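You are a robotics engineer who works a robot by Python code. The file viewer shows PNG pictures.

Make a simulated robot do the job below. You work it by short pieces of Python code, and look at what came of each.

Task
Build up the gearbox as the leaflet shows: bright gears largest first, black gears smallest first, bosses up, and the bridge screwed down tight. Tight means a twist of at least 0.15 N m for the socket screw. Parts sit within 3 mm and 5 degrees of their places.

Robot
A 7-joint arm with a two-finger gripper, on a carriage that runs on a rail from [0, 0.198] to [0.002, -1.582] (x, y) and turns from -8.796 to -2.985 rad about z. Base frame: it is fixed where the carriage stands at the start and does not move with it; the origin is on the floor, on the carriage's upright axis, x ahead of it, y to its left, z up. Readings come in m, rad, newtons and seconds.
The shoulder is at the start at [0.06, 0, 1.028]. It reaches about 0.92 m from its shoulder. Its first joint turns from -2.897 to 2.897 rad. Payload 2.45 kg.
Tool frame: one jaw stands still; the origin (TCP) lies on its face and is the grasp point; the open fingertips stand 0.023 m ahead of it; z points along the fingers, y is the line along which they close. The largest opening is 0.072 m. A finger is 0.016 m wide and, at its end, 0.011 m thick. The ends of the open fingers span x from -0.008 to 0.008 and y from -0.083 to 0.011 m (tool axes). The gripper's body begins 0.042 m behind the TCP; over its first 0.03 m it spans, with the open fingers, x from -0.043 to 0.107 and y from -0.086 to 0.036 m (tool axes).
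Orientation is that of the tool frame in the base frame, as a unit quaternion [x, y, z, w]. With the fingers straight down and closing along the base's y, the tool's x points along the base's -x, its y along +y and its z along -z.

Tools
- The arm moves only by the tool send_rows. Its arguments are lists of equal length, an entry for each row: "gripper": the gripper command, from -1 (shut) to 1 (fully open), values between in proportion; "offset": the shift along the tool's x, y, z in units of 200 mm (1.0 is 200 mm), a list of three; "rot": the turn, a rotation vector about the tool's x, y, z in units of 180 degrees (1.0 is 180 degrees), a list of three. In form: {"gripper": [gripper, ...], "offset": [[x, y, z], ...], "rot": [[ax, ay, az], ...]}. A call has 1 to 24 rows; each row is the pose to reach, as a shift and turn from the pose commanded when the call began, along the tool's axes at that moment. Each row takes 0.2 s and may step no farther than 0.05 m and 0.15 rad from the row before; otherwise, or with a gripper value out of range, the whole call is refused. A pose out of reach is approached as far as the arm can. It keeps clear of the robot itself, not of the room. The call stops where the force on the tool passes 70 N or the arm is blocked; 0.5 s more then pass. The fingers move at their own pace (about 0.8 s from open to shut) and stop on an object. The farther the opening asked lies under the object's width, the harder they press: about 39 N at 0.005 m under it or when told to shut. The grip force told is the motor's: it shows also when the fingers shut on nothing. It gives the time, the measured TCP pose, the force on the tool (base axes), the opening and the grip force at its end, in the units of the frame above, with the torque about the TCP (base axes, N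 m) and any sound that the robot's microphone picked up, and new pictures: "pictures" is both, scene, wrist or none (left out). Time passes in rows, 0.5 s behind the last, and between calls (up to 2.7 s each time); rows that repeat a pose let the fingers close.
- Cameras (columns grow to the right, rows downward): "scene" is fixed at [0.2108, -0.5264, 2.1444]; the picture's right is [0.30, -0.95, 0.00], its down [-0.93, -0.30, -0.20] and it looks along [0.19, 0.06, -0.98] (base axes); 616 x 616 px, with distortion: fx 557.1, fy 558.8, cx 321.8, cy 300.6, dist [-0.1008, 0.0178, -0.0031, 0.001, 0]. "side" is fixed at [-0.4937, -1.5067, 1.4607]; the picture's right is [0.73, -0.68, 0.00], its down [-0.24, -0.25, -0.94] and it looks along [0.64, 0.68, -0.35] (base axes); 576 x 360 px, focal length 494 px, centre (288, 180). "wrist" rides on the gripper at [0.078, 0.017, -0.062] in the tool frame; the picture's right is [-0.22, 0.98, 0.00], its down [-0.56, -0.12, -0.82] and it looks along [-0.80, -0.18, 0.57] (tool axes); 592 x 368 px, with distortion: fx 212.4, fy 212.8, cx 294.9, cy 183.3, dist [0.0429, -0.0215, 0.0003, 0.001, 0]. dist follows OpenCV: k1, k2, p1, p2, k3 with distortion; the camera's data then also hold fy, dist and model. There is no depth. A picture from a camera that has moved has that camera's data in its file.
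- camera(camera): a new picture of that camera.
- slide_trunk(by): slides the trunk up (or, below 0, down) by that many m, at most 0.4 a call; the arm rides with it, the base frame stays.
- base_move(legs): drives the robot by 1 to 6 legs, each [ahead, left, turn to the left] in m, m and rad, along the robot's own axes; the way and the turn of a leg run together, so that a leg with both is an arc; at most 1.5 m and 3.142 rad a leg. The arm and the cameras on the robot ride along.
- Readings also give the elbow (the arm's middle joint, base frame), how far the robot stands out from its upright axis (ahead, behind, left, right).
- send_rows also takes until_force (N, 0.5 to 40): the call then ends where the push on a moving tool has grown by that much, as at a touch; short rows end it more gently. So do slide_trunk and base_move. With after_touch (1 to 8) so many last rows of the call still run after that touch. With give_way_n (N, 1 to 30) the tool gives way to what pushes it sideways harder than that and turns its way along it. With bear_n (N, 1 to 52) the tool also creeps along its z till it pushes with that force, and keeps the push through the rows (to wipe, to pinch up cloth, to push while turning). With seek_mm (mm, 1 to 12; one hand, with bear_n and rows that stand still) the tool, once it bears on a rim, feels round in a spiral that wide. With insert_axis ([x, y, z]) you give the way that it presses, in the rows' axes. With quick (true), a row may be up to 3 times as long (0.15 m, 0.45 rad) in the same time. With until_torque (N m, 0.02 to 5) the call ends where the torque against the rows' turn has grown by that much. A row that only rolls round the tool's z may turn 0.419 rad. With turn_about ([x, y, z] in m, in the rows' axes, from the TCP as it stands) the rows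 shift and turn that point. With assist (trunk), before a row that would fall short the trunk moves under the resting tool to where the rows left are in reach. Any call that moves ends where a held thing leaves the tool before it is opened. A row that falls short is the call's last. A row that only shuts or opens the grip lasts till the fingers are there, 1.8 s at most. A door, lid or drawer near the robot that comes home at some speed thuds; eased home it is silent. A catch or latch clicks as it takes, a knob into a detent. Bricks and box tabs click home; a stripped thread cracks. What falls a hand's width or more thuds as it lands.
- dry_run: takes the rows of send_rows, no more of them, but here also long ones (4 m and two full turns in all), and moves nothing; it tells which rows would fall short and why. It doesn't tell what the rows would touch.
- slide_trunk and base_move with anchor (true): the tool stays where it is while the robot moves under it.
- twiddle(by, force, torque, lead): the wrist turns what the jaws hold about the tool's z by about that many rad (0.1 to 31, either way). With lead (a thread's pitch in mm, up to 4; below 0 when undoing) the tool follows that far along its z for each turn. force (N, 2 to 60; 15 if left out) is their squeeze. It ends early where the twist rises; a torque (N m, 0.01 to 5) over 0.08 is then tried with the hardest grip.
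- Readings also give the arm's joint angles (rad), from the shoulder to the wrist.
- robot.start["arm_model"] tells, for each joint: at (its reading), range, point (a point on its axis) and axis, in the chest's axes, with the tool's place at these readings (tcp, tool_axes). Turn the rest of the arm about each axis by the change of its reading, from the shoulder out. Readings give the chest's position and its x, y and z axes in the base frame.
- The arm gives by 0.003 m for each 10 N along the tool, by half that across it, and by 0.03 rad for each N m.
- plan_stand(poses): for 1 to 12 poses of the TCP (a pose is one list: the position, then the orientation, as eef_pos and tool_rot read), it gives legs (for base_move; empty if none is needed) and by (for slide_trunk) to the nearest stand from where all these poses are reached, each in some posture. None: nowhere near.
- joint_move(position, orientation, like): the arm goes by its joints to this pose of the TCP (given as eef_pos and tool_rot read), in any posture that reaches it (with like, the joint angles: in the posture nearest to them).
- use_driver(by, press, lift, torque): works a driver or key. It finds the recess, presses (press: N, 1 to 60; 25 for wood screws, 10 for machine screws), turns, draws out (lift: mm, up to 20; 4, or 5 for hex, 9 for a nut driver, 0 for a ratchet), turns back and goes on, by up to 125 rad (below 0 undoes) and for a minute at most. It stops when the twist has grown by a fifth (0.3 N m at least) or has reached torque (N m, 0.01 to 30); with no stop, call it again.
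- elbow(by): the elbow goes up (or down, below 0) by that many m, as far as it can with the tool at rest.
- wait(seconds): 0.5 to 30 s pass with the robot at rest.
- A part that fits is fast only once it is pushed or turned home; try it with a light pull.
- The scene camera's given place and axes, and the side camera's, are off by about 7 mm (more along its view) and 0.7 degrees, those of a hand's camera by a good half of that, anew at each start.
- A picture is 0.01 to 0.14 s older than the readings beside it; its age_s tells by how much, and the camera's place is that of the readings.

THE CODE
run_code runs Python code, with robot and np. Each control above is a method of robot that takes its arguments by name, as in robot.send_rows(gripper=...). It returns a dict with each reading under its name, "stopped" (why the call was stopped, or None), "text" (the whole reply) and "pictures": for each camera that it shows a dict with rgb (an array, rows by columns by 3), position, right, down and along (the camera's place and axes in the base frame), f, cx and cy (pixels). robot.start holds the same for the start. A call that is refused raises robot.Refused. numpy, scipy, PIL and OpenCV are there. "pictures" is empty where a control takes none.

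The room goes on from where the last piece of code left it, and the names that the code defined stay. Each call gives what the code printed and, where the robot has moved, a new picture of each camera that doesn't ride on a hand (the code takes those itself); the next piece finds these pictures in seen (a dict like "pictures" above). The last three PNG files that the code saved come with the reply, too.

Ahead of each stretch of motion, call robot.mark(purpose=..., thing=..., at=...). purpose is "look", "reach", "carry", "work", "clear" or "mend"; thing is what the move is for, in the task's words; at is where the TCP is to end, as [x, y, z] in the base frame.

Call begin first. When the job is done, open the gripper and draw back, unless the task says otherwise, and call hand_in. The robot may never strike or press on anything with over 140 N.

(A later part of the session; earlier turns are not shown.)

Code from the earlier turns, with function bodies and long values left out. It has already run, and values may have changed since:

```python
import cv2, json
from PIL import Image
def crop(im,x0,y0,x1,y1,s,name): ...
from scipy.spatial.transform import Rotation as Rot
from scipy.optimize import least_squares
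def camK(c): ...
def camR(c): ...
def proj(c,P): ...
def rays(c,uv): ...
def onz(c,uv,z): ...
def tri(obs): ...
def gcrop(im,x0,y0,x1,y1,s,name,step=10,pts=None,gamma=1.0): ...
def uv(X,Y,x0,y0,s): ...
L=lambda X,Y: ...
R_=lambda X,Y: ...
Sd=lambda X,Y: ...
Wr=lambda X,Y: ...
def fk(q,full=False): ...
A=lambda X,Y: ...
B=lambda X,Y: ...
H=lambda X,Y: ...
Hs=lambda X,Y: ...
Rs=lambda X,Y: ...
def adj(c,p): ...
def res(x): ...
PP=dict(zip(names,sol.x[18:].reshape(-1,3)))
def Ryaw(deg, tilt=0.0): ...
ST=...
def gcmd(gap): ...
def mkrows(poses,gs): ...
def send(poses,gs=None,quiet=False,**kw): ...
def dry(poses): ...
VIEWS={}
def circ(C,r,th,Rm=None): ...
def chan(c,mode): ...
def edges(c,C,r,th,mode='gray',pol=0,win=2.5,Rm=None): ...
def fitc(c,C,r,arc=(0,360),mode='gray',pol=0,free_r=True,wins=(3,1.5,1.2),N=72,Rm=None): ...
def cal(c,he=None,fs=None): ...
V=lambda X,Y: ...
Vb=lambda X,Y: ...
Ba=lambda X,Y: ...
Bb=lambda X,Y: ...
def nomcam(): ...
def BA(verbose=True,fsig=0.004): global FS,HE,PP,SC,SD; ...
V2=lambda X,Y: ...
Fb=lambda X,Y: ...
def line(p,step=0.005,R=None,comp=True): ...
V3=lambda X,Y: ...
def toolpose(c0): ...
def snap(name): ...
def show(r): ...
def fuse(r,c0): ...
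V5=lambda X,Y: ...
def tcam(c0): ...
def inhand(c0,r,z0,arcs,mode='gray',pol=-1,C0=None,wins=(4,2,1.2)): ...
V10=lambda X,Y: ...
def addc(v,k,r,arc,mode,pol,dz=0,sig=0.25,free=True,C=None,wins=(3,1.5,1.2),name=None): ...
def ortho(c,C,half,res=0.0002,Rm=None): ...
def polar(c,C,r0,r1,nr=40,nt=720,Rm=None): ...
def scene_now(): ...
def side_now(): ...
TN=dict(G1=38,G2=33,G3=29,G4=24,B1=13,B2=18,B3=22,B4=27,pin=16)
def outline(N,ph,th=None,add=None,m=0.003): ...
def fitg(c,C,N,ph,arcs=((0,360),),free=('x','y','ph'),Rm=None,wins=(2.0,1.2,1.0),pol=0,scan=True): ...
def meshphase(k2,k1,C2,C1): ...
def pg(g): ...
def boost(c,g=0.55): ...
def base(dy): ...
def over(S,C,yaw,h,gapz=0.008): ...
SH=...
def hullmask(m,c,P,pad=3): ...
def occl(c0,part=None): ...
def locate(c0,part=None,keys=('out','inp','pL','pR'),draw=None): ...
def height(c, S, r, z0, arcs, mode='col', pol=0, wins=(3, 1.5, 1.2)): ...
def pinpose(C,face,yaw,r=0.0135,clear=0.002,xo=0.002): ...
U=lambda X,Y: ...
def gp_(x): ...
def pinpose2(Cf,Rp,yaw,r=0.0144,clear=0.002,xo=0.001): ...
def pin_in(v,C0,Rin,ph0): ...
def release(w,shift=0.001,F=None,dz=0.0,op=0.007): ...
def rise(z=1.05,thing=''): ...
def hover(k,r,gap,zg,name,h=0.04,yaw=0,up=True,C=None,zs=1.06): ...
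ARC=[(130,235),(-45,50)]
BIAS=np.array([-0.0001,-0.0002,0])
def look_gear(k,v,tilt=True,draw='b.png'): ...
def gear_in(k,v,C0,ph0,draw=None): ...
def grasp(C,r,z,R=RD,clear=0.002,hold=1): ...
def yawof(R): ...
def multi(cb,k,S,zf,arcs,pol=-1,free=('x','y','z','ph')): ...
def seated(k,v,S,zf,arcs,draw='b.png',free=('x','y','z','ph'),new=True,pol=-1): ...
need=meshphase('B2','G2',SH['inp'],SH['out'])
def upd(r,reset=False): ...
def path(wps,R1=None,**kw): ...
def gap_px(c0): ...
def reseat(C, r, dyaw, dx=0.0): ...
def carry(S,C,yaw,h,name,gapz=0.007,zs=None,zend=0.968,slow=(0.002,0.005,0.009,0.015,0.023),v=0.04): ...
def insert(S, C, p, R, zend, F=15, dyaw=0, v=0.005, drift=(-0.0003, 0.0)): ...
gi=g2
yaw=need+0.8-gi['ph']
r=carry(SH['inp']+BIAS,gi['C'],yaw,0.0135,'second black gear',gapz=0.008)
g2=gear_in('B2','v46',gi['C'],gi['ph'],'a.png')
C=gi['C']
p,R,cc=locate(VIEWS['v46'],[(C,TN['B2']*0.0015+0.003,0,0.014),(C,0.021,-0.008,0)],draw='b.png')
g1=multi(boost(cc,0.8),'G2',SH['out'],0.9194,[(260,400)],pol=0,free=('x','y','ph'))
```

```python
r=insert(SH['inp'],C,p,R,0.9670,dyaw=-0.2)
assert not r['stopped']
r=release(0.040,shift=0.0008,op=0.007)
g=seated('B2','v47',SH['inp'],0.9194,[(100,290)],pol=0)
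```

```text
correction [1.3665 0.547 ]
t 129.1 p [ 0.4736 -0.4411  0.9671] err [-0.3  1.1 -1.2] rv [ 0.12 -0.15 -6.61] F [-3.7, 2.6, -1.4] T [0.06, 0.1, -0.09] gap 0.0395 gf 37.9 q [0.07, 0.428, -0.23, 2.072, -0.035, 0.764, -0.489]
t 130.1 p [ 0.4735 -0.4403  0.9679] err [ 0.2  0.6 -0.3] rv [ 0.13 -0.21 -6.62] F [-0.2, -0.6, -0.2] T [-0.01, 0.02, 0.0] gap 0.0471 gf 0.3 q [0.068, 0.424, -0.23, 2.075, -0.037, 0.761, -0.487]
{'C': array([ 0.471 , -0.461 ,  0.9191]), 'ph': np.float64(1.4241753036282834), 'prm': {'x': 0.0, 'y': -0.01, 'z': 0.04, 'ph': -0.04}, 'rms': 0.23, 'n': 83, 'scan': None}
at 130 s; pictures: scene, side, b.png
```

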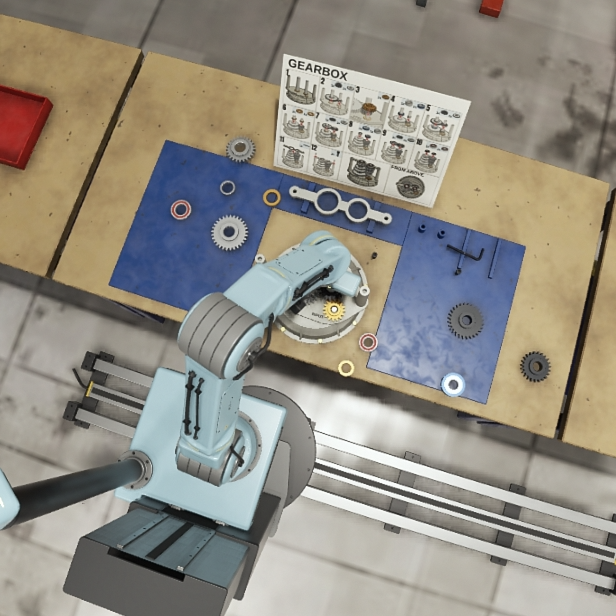

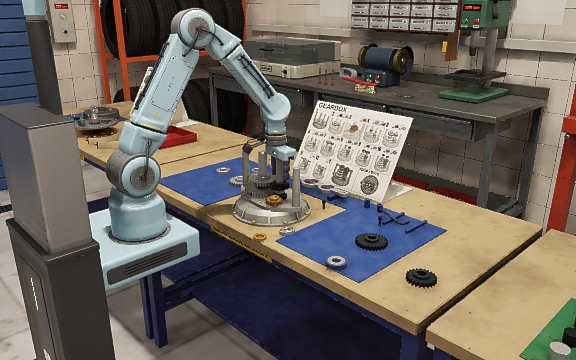

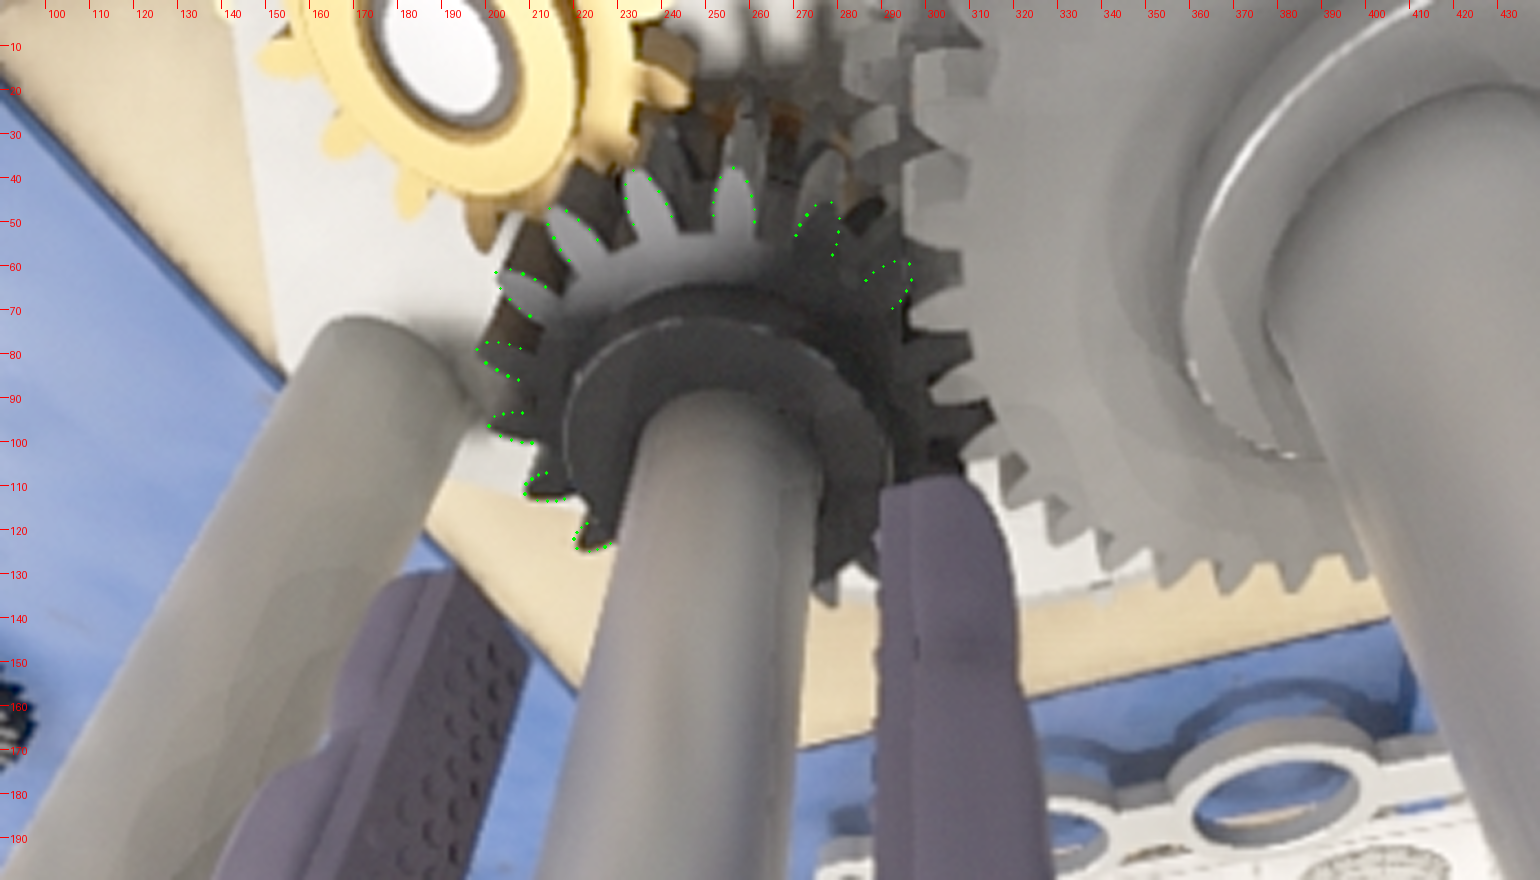

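```python
import inspect
print(ST['p'],yawof(ST['R']),ST['g'])
print(PP)
```

```text
[ 0.4735 -0.4403  0.9679] -6.620312621523232 0.3055555555555556
{'m1': array([0.3317, 0.0764, 0.8231]), 'm2': array([ 0.332 , -0.2529,  0.823 ]), 'm3': array([ 0.3323, -0.5937,  0.8229]), 'm4': array([ 0.3318, -0.8924,  0.823 ]), 'm5': array([ 0.7401, -0.8928,  0.8231]), 'm6': array([ 0.6453, -0.5919,  0.823 ]), 'out': array([ 0.4714, -0.3837,  1.0065]), 'in': array([ 0.4714, -0.4618,  1.0065]), 'pL': array([ 0.4711, -0.2976,  0.9903]), 'pR': array([ 0.4713, -0.5348,  0.9902]), 'stub': array([ 0.431 , -0.4813,  0.891 ]), 'B1': array([ 0.4487, -0.6818,  0.844 ]), 'B2': array([ 0.5536, -0.6874,  0.844 ]), 'B3': array([ 0.4535, -0.9843,  0.8389]), 'B4': array([ 0.5101, -0.7911,  0.8439]), 'blueS': array([ 0.3526, -0.8009,  0.8382]), 'spS': array([ 0.6624, -0.6444,  0.8385]), 'brS': array([ 0.3899, -0.5801,  0.8336]), 'waS': array([ 0.3151, -0.5479,  0.8276]), 'pin': array([ 0.342 , -0.3487,  0.842 ]), 'G1': array([0.7105, 0.0337, 0.8433]), 'G2': array([ 0.3856, -0.0199,  0.844 ]), 'G3': array([ 0.547 , -0.1734,  0.8441]), 'G4': array([ 0.7708, -0.1241,  0.8405]), 'blueL': array([0.4289, 0.1242, 0.8337]), 'spL': array([ 0.6572, -0.1294,  0.8374]), 'brL': array([ 0.5678, -0.0351,  0.8358]), 'waL': array([ 0.6676, -0.2439,  0.8295]), 's1': array([ 0.5972, -0.5336,  0.8477]), 's2': array([ 0.617 , -0.7388,  0.8534]), 'wo': array([ 0.4713, -0.3837,  0.8721]), 'wi': array([ 0.4714, -0.4617,  0.8721]), 'ws': array([ 0.4312, -0.4811,  0.872 ]), 'bhR': array([ 0.6939, -0.5354,  0.8495]), 'bhL': array([ 0.6942, -0.2976,  0.8494]), 'spot': array([0.7717, 0.1101, 0.8206]), 'spot2': array([ 0.7975, -0.0684,  0.8206]), 'spot3': array([ 0.813 , -0.0226,  0.8206])}
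at 130 s; pictures: none, as the robot has not moved
```

```python
sc=scene_now(); sd=side_now()
for k in ['waL','waS']:
    print(k,proj(sc,PP[k]),proj(sd,PP[k]))
Image.fromarray(cv2.resize(sc['rgb'],None,fx=2,fy=2,interpolation=cv2.INTER_CUBIC)).save('a.png')
o=np.hstack([ortho(sc,PP[k],0.06,0.0002) for k in ['waL','waS']]); Image.fromarray(o).save('b.png')
Image.fromarray(cv2.resize(sd['rgb'],None,fx=2.4,fy=2.4,interpolation=cv2.INTER_CUBIC)).save('c.png')
print(ARC)
```

```text
waL [[271.4951 197.2736]] [[278.4991 177.9929]]
waS [[345.6154 367.6941]] [[259.4869 235.2426]]
[(130, 235), (-45, 50)]
at 130 s; pictures: a.png, b.png, c.png
```

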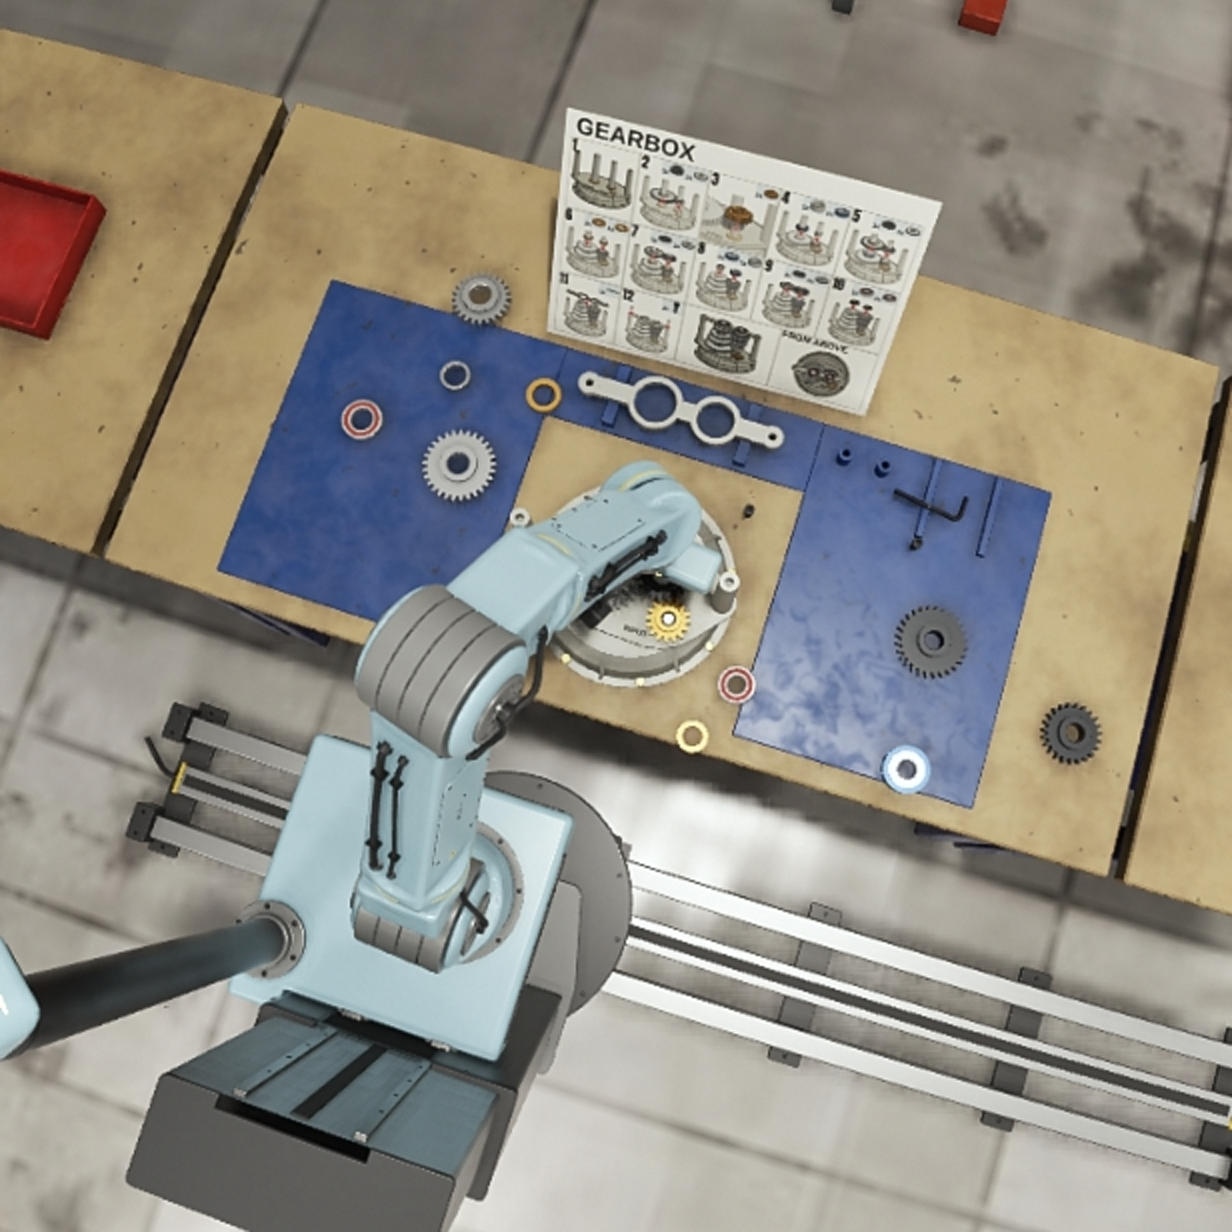

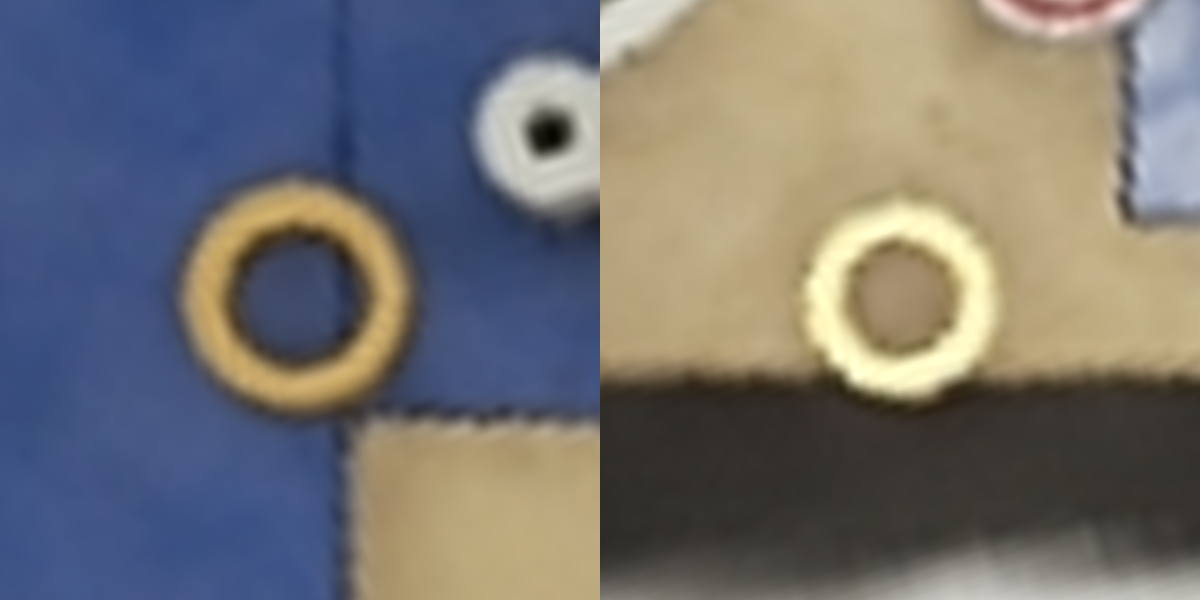

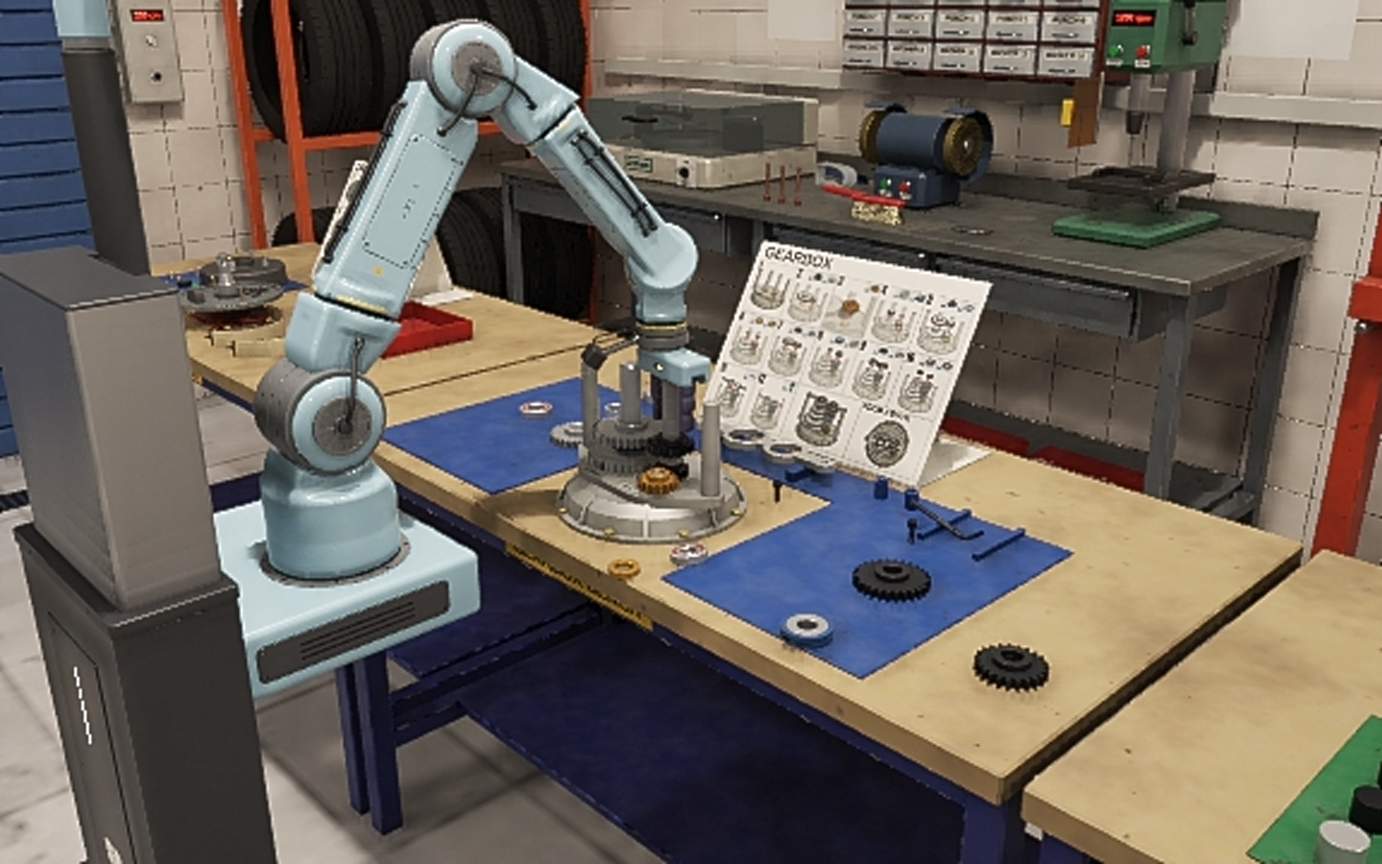

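```python
for k,r0 in (('waL',0.0225),('waS',0.0195)):
    f=fitc(sc,PP[k],r0,(0,360),'col',0); f2=fitc(sc,PP[k],r0-0.008,(0,360),'col',0); print(k,f['C'],f['r'],f2['C'],f2['r'])
r=hover('waL',0.022,0.056,0.8475,'large brass washer',yaw=-12)
c=snap('v48')
f=fitc(c,PP['waL'],0.022,[(-60,60)],'col',0,wins=(5,2,1.2)); f2=fitc(c,PP['waL'],0.0145,[(0,360)],'col',0,wins=(5,2,1.2))
print(f['C'],f['r'],f2['C'],f2['r'])
gcrop(c['rgb'],120,0,380,170,5.5,'b.png',pts=list(f['fit'])+list(f2['fit']))
Image.fromarray(cv2.resize(c['rgb'],None,fx=2,fy=2)).save('a.png')
```

```text
waL [ 0.6681 -0.2436  0.8295] 0.014740577962670873 [ 0.6681 -0.2436  0.8295] 0.014735347592745416
waS [ 0.315  -0.5481  0.8276] 0.018914560608720207 [ 0.3155 -0.5482  0.8276] 0.011902997739699946
t 133.4 p [ 0.6758 -0.2183  0.8911] err [2.6 0.7 2.7] rv [  0.03  -0.   -11.82] F [-0.1, 0.3, 0.6] T [-0.02, 0.01, 0.01] gap 0.0565 gf 0.1 q [-0.274, 0.93, -0.161, 1.309, -0.124, 1.07, -0.007]
[ 0.6684 -0.2446  0.8295] 0.02243772034814306 [ 0.6681 -0.2441  0.8295] 0.014394327978048474
at 133 s; pictures: scene, side, b.png, a.png
```

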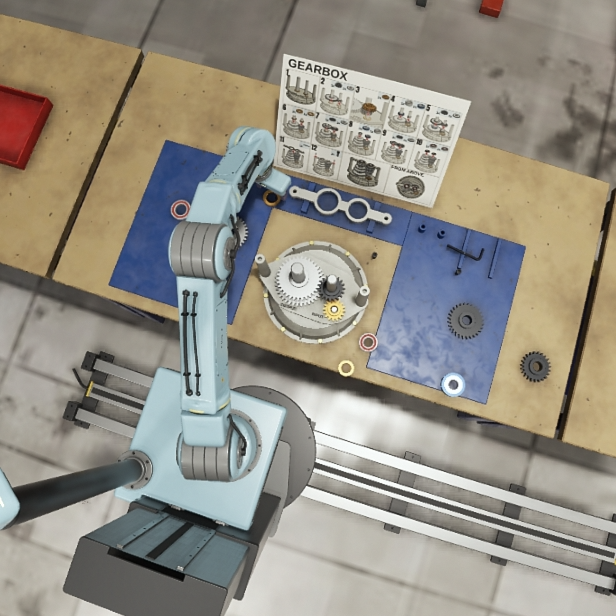

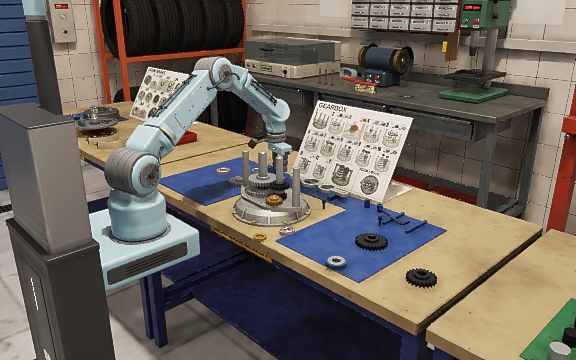

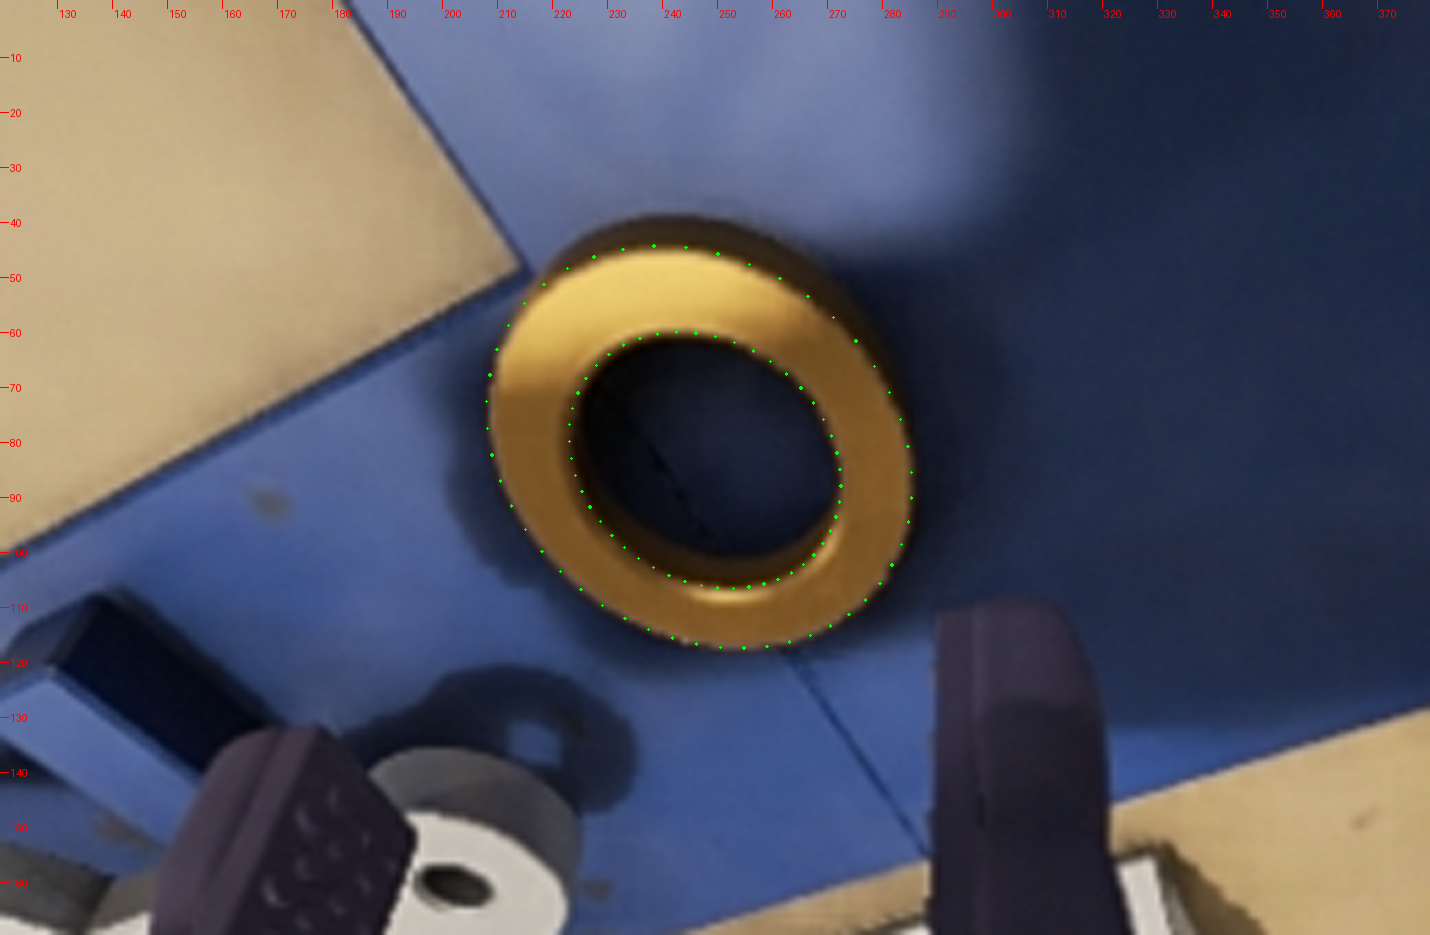

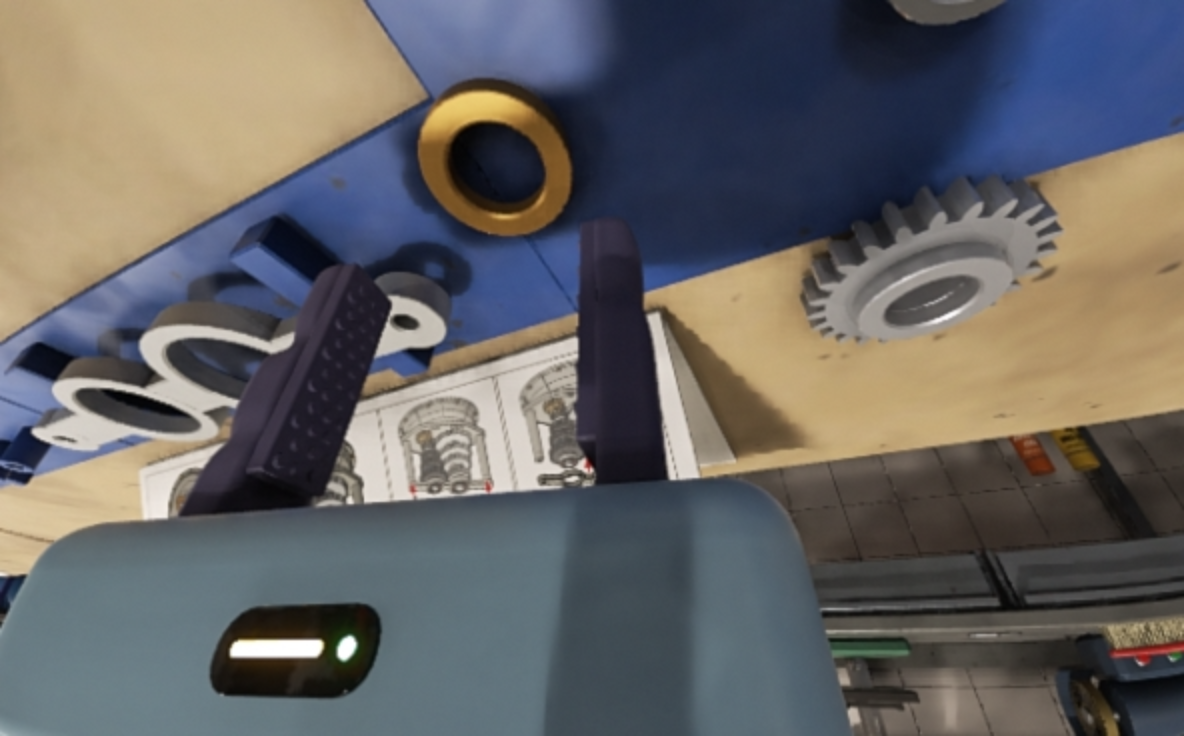

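```python
f=fitc(c,f2['C'],0.0224,[(0,360)],'gray',0,wins=(2,1.2)); print(f['C'],f['r'],f['rms'])
print(height(c,f['C'],f['r'],0.823,[(140,220)]))
print(ST['ep'],ST['p']-ST['cp'],ST['last']['eef_pos']-ST['cp'])
# bridge end vs moving finger
for k in ['bhL']:
    fb=fitc(c,PP[k],0.012,[(-90,180)],'gray',0,wins=(5,2,1.2)); print(fb['C'],fb['r'])
R=Ryaw(-12); p=np.array([*f['C'][:2],0.8473])+R[:,1]*(0.0224+0.002)
print([ (p+R@np.array([x,y,0]))[:2] for x in(-0.008,0.008) for y in (-0.0565,-0.072)])
```

```text
[ 0.6686 -0.2447  0.8295] 0.022274882223337653 0.12525835224145238
(np.float64(0.822), 0.07)
[0.0008 0.0006 0.0004] [0.0026 0.0007 0.0027] [0.0033 0.0011 0.0035]
[ 0.6939 -0.2992  0.8494] 0.014592835294436468
[array([ 0.6698, -0.2777]), array([ 0.6666, -0.2929]), array([ 0.6541, -0.2744]), array([ 0.6509, -0.2895])]
at 133 s; pictures: none, as the robot has not moved
```

```python
ST['ep']=ST['p']-ST['cp']
Cw=c['position']+(f['C']-c['position'])*0.0221/f['r']; print(Cw)
r=grasp(Cw,0.0221,0.8474,Ryaw(-12))
c=snap('v49')
RING=[(-55,55),(125,240)]
C,f=inhand(VIEWS['v49'],0.022,0.017,RING,'col',0); print(C,f['rms'])
t=tcam(VIEWS['v49']); gcrop(t['rgb'],120,0,380,170,5.5,'b.png',pts=list(f['fit']))
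```

```text
[ 0.6682 -0.2442  0.8305]
t 136.1 p [ 0.6721 -0.2238  0.8487] err [2.6 0.7 2.7] rv [  0.01   0.08 -12.08] F [0.1, 0.3, 1.1] T [-0.02, -0.02, -0.02] gap 0.0086 gf 38.8 q [-0.262, 0.986, -0.152, 1.335, -0.087, 0.977, 0.016]
   > stopped in row 8: the held thing left the tool; the commanded pose is now the measured one
[ 0.0046 -0.0211  0.0124] 0.38680597471930916
at 136 s; pictures: scene, side, b.png
```

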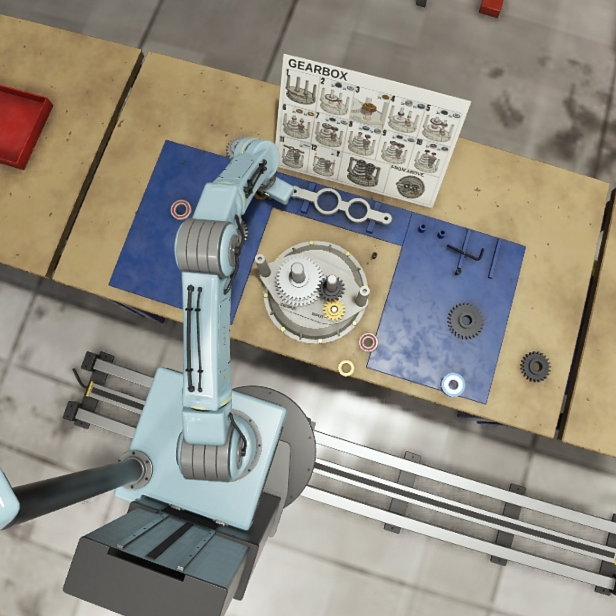

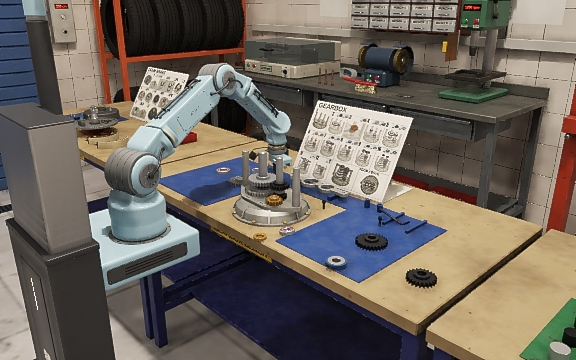

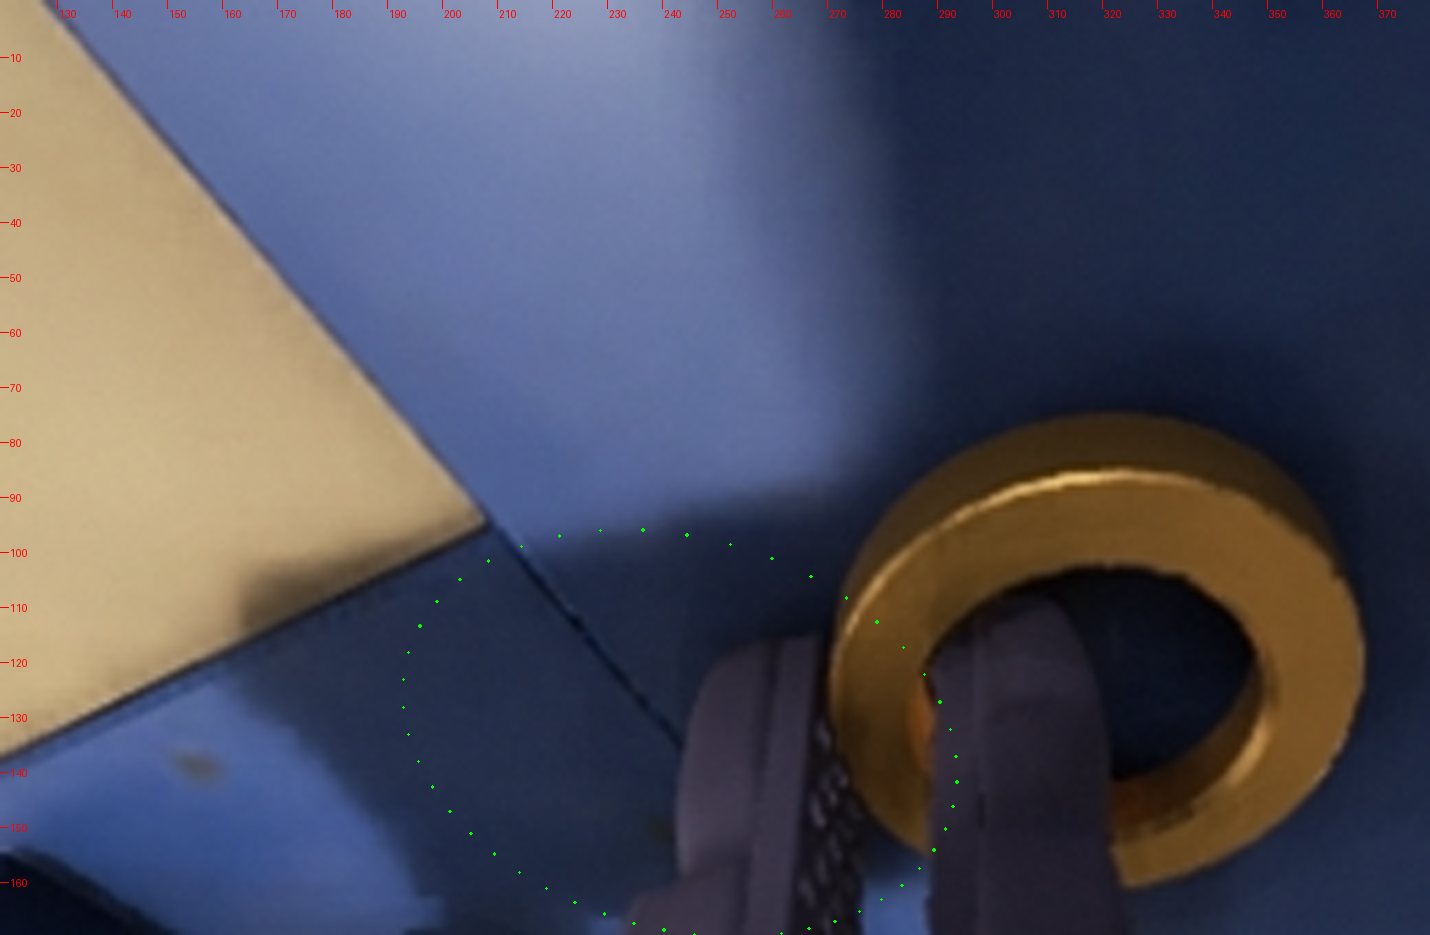

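```python
print(r['text'])
def fitring(c,C,r,arcs,mode='gray',pol=0,Rm=None,wins=(3,1.5,1.2),free=(0,1,2,3,4)):
    # circle of known radius: centre and tilt
    M0=np.eye(3) if Rm is None else Rm; x=np.zeros(5); C=np.array(C,float)
    th=np.concatenate([np.radians(np.arange(a,b,4.)) for a,b in arcs]); free=list(free)
    def geo(x): return C+M0@x[:3], M0@Rot.from_rotvec([x[3]/r,x[4]/r,0]).as_matrix()
    for win in wins:
        Cc,M=geo(x); e,n,ok,g=edges(c,Cc,r,th,mode,pol,win,M)
        def f(y):
            xx=x.copy(); xx[free]=y; Cc,M=geo(xx); return ((proj(c,circ(Cc,r,th,M))-e)*n).sum(1)[ok]
        s=least_squares(f,x[free],x_scale=1e-3,loss='cauchy',f_scale=0.3); x[free]=s.x
    Cc,M=geo(x); return dict(C=Cc,tilt=np.degrees(x[3:]/r),rms=float(np.median(np.abs(s.fun))),fit=proj(c,circ(Cc,r,th,M)))
C0=onz(c,[320,122],0.8305); print(C0)
C0=np.array(C0).ravel()
fr=fitc(c,C0,0.022,[(-20,290)],'col',0,wins=(8,4,2,1.2)); print(fr['C'],fr['r'])
fr=fitring(c,fr['C'],0.022,[(10,250)],'col'); print(fr['C'],fr['tilt'],fr['rms'])
print('in tool',ST['R'].T@(fr['C']-ST['p']))
tips=np.array([[x,y,z] for x in(-0.008,0.008) for y in (0,-0.0086) for z in (0.023,0.018,0.013,0.0)])
gcrop(boost(c,0.7)['rgb'],220,60,390,200,8,'b.png',pts=list(fr['fit'])+list(proj(t,tips)))
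sd=side_now(); u=proj(sd,ST['p'])[0]; gcrop(sd['rgb'],u[0]-40,u[1]-40,u[0]+40,u[1]+30,12,'a.png')
```

```text
time_s: 136.1
eef_pos: [0.6718, -0.2239, 0.8483]
tool_rot: [0.106, 0.994, 0.0, -0.002]
contact_force: [0.1, 0.3, 1.1]
torque: [-0.02, -0.02, -0.02]
finger_gap: 0.0086
grip_force: 38.8
joint angles: [-0.262, 0.986, -0.152, 1.335, -0.087, 0.977, 0.016]
elbow: [0.4075, -0.2439, 1.22]
joints allow a turn about the tool's z of: [4.363, -3.491]
trunk travel left (down, up): [-0.51, 0.08]
robot x, y, heading: [0.0012, -0.3333, -0.001]
stands out: [0.727, 0.228, 0.743, 1.457]
chest position: [0.0006, -0.335, 1.0278]
chest axes: [[1.0, 0.0014, 0.0001], [-0.0014, 1.0, 0.0], [-0.0001, 0.0, 1.0]]
stopped in row 8: the held thing left the tool; the commanded pose is now the measured one
[[ 0.6721 -0.2103  0.8305]]
[ 0.6707 -0.2112  0.8305] 0.02038107818155833
[ 0.6744 -0.2118  0.8277] [ 2.3643 -3.1059] 0.15178145681342942
in tool [0.0002 0.0122 0.0209]
at 136 s; pictures: b.png, a.png
```

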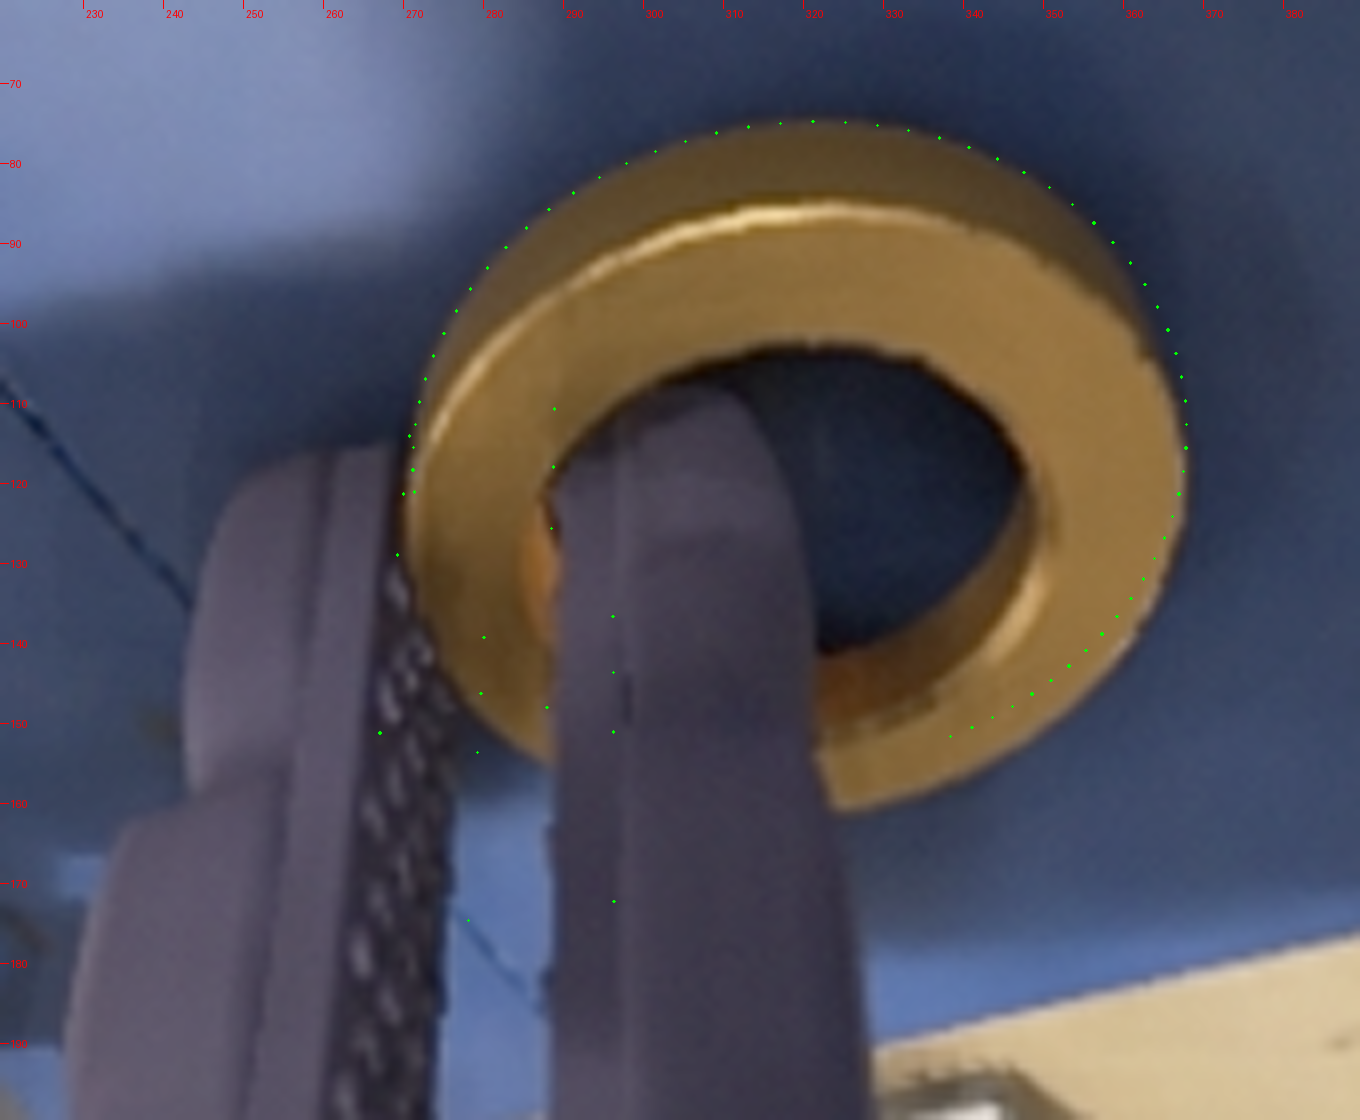

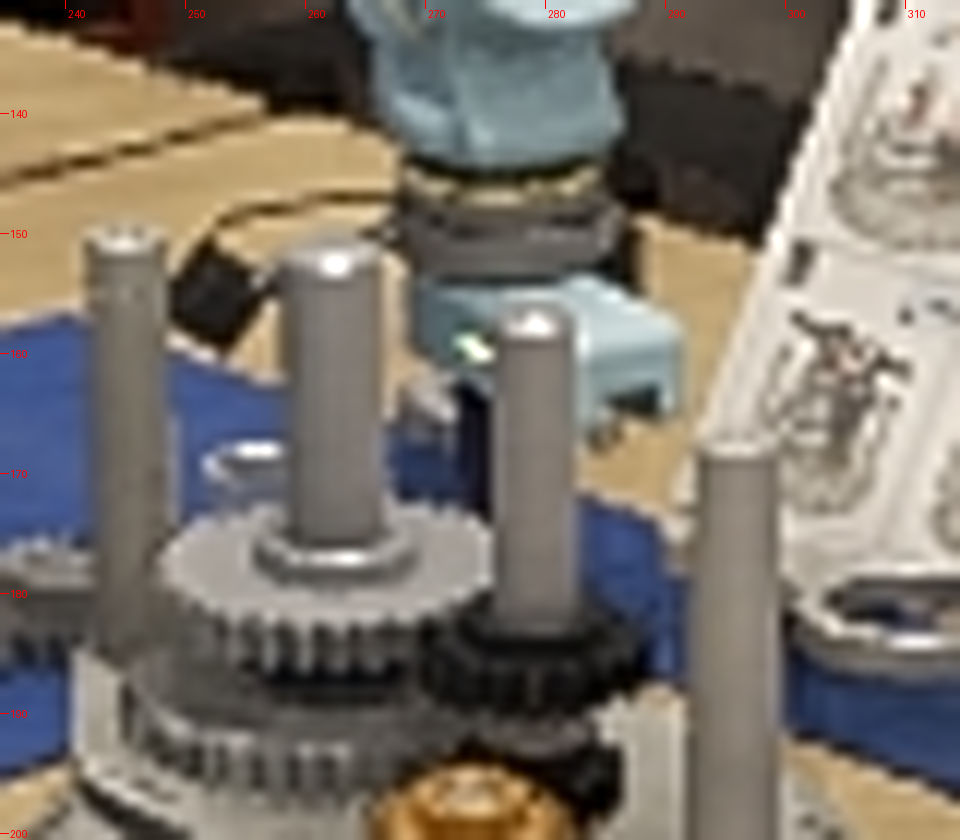

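```python
R=Ryaw(-12); yv=R[:,1]; p=ST['p'].copy()
print(ST['ep'],ST['cp'],p)
# after a stop the commanded pose is the measured one
ST['ep']=np.zeros(3); ST['cp']=ST['p'].copy()
Cn=p+yv*0.0121; tgt=np.array([*(Cn+yv*0.026)[:2],0.866])
robot.mark(purpose='mend',thing='large brass washer',at=[float(tgt[0]),float(tgt[1]),0.847])
a=(ST['cp']+yv*0.002,ST['cR']); cp0=ST['cp'].copy(); ST['cp']=a[0]
ps=path([[*a[0][:2],0.866],tgt],R,rc=0.006,acc=0.008,v=0.016); ST['cp']=cp0
r=send([a,a]+ps,[gcmd(0.018),gcmd(0.03)]+[gcmd(0.056)]*len(ps))
c=snap('v50')
f=fitc(c,[*Cn[:2],0.8305],0.022,[(0,360)],'gray',0,wins=(4,2,1.2)); f2=fitc(c,f['C'],0.0144,[(90,270)],'gray',0,wins=(3,2,1.2))
print(f['C'],f['r'],f['rms'],f2['C'],f2['r'])
gcrop(boost(c,0.7)['rgb'],150,20,340,170,7,'b.png',pts=list(f['fit'])+list(f2['fit']))
```

```text
[0.0026 0.0007 0.0027] [ 0.6694 -0.2245  0.8459] [ 0.6721 -0.2238  0.8487]
t 138.0 p [ 0.6792 -0.1888  0.8667] err [-0.8 -2.2  0.7] rv [ -0.02   0.06 -12.1 ] F [-0.1, 0.0, -1.2] T [-0.03, -0.04, 0.01] gap 0.0558 gf 0.0 q [-0.316, 0.99, -0.162, 1.26, -0.113, 1.061, 0.049]
[ 0.6764 -0.2126  0.8305] 0.021983929151137234 0.20630416141610797 [ 0.6761 -0.2121  0.8305] 0.014088655735096111
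at 138 s; pictures: scene, side, b.png
```

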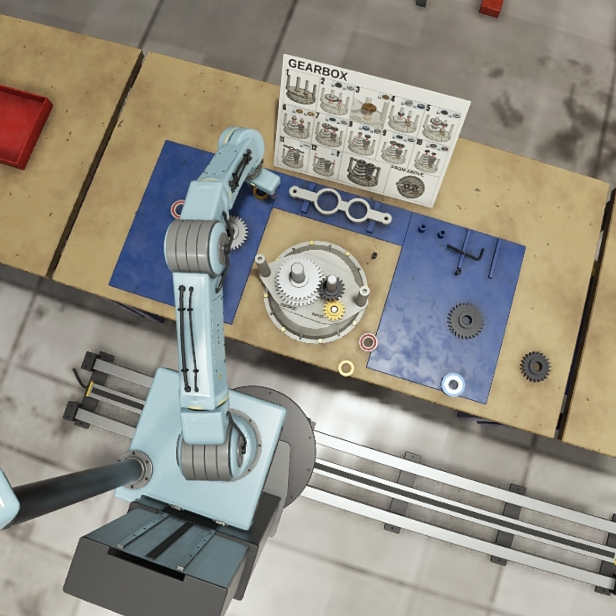

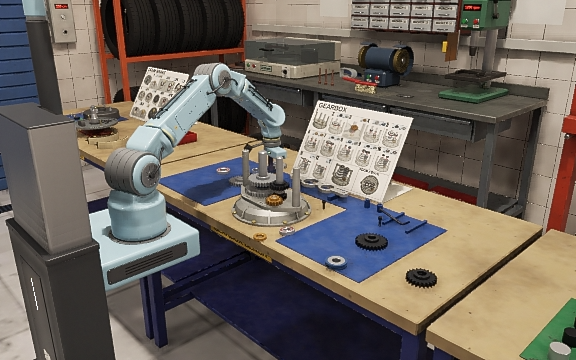

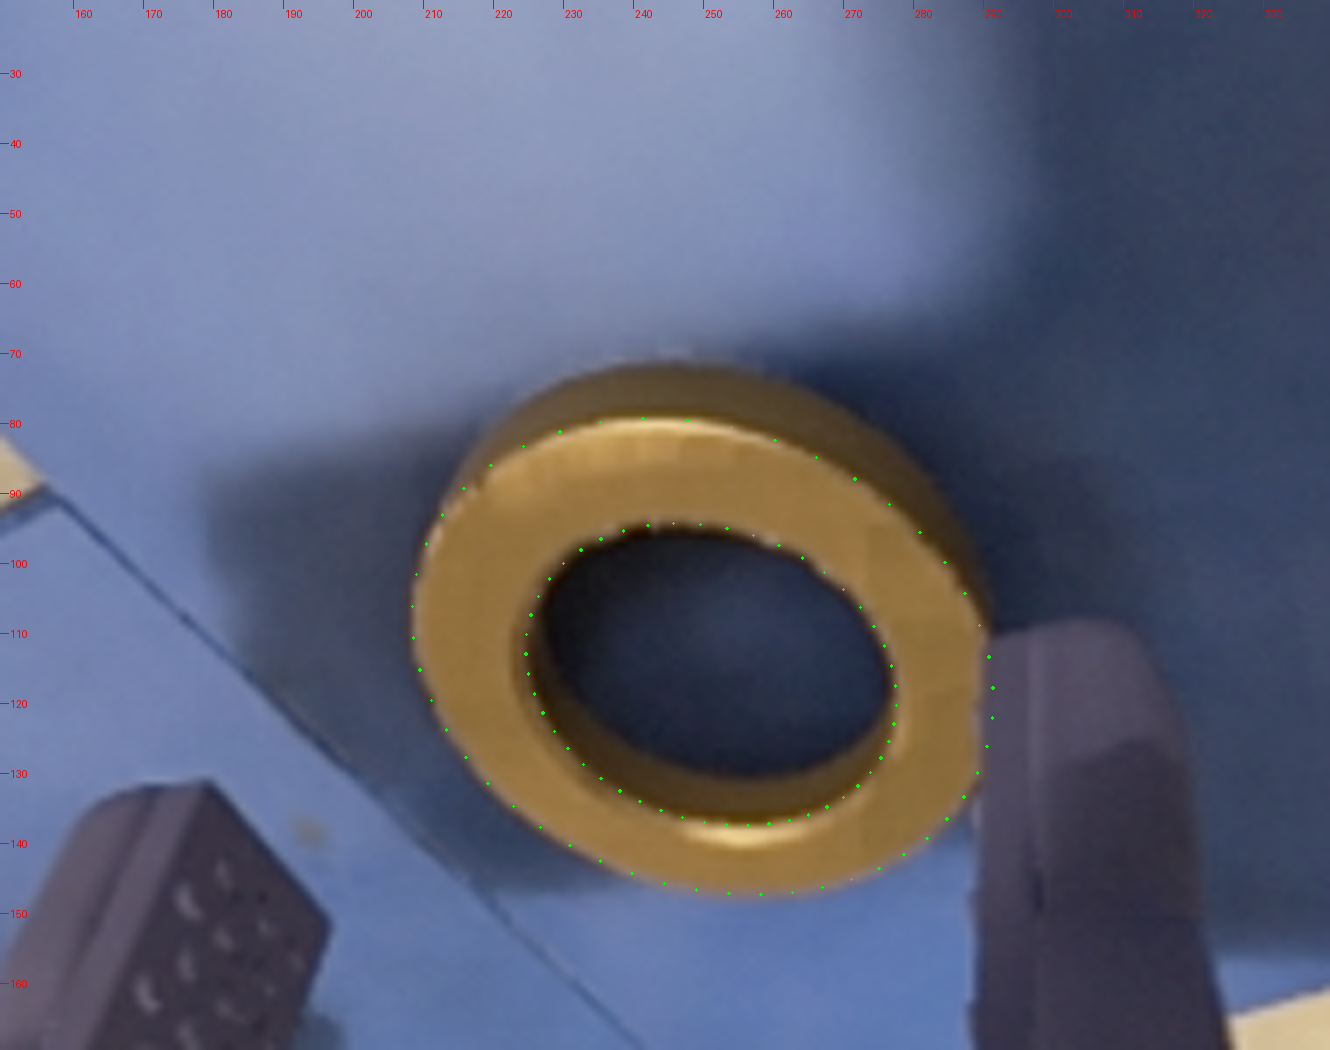

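```python
ST['ep']=ST['p']-ST['cp']
Cw=f['C'].copy()
def touchdown(C,r,zs,R,clear=0.003,F=2.5):
    p=np.array([C[0],C[1],zs+0.0215])+R[:,1]*(r+clear)
    ps=path([p+[0,0,min(0.02,0.65*(ST['p'][2]-p[2]))],p],R,rc=0.006,acc=0.004,vend=0.0012,v=0.005,rspan=(0,0.5))
    return send(ps,until_force=F)
r=touchdown(Cw,0.022,0.823,R)
c=snap('v51'); t=tcam(VIEWS['v51'])
f=fitc(c,Cw,0.022,[(-55,55),(100,250)],'gray',0,wins=(4,2,1.2)); print(f['C'],f['r'],f['rms']); print('tool',ST['R'].T@(f['C']-ST['p']))
gcrop(boost(c,0.7)['rgb'],150,50,340,200,7,'b.png',pts=list(f['fit']))
```

```text
t 139.8 p [ 0.6843 -0.1868  0.8482] err [-0.8 -2.2  0.7] rv [  0.     0.1  -12.13] F [0.4, -1.0, 0.4] T [0.0, 0.01, 0.02] gap 0.0558 gf 0.0 q [-0.312, 1.03, -0.157, 1.232, -0.106, 1.047, 0.056]
   > stopped in row 7: the force on the tool changed by as much as was asked; the commanded pose now lies on the row's line, as far along as the tool got
[ 0.6767 -0.2131  0.8305] 0.022035407474071653 0.19145372305501926
tool [ 0.0019 -0.0272  0.0177]
at 140 s; pictures: scene, side, b.png
```

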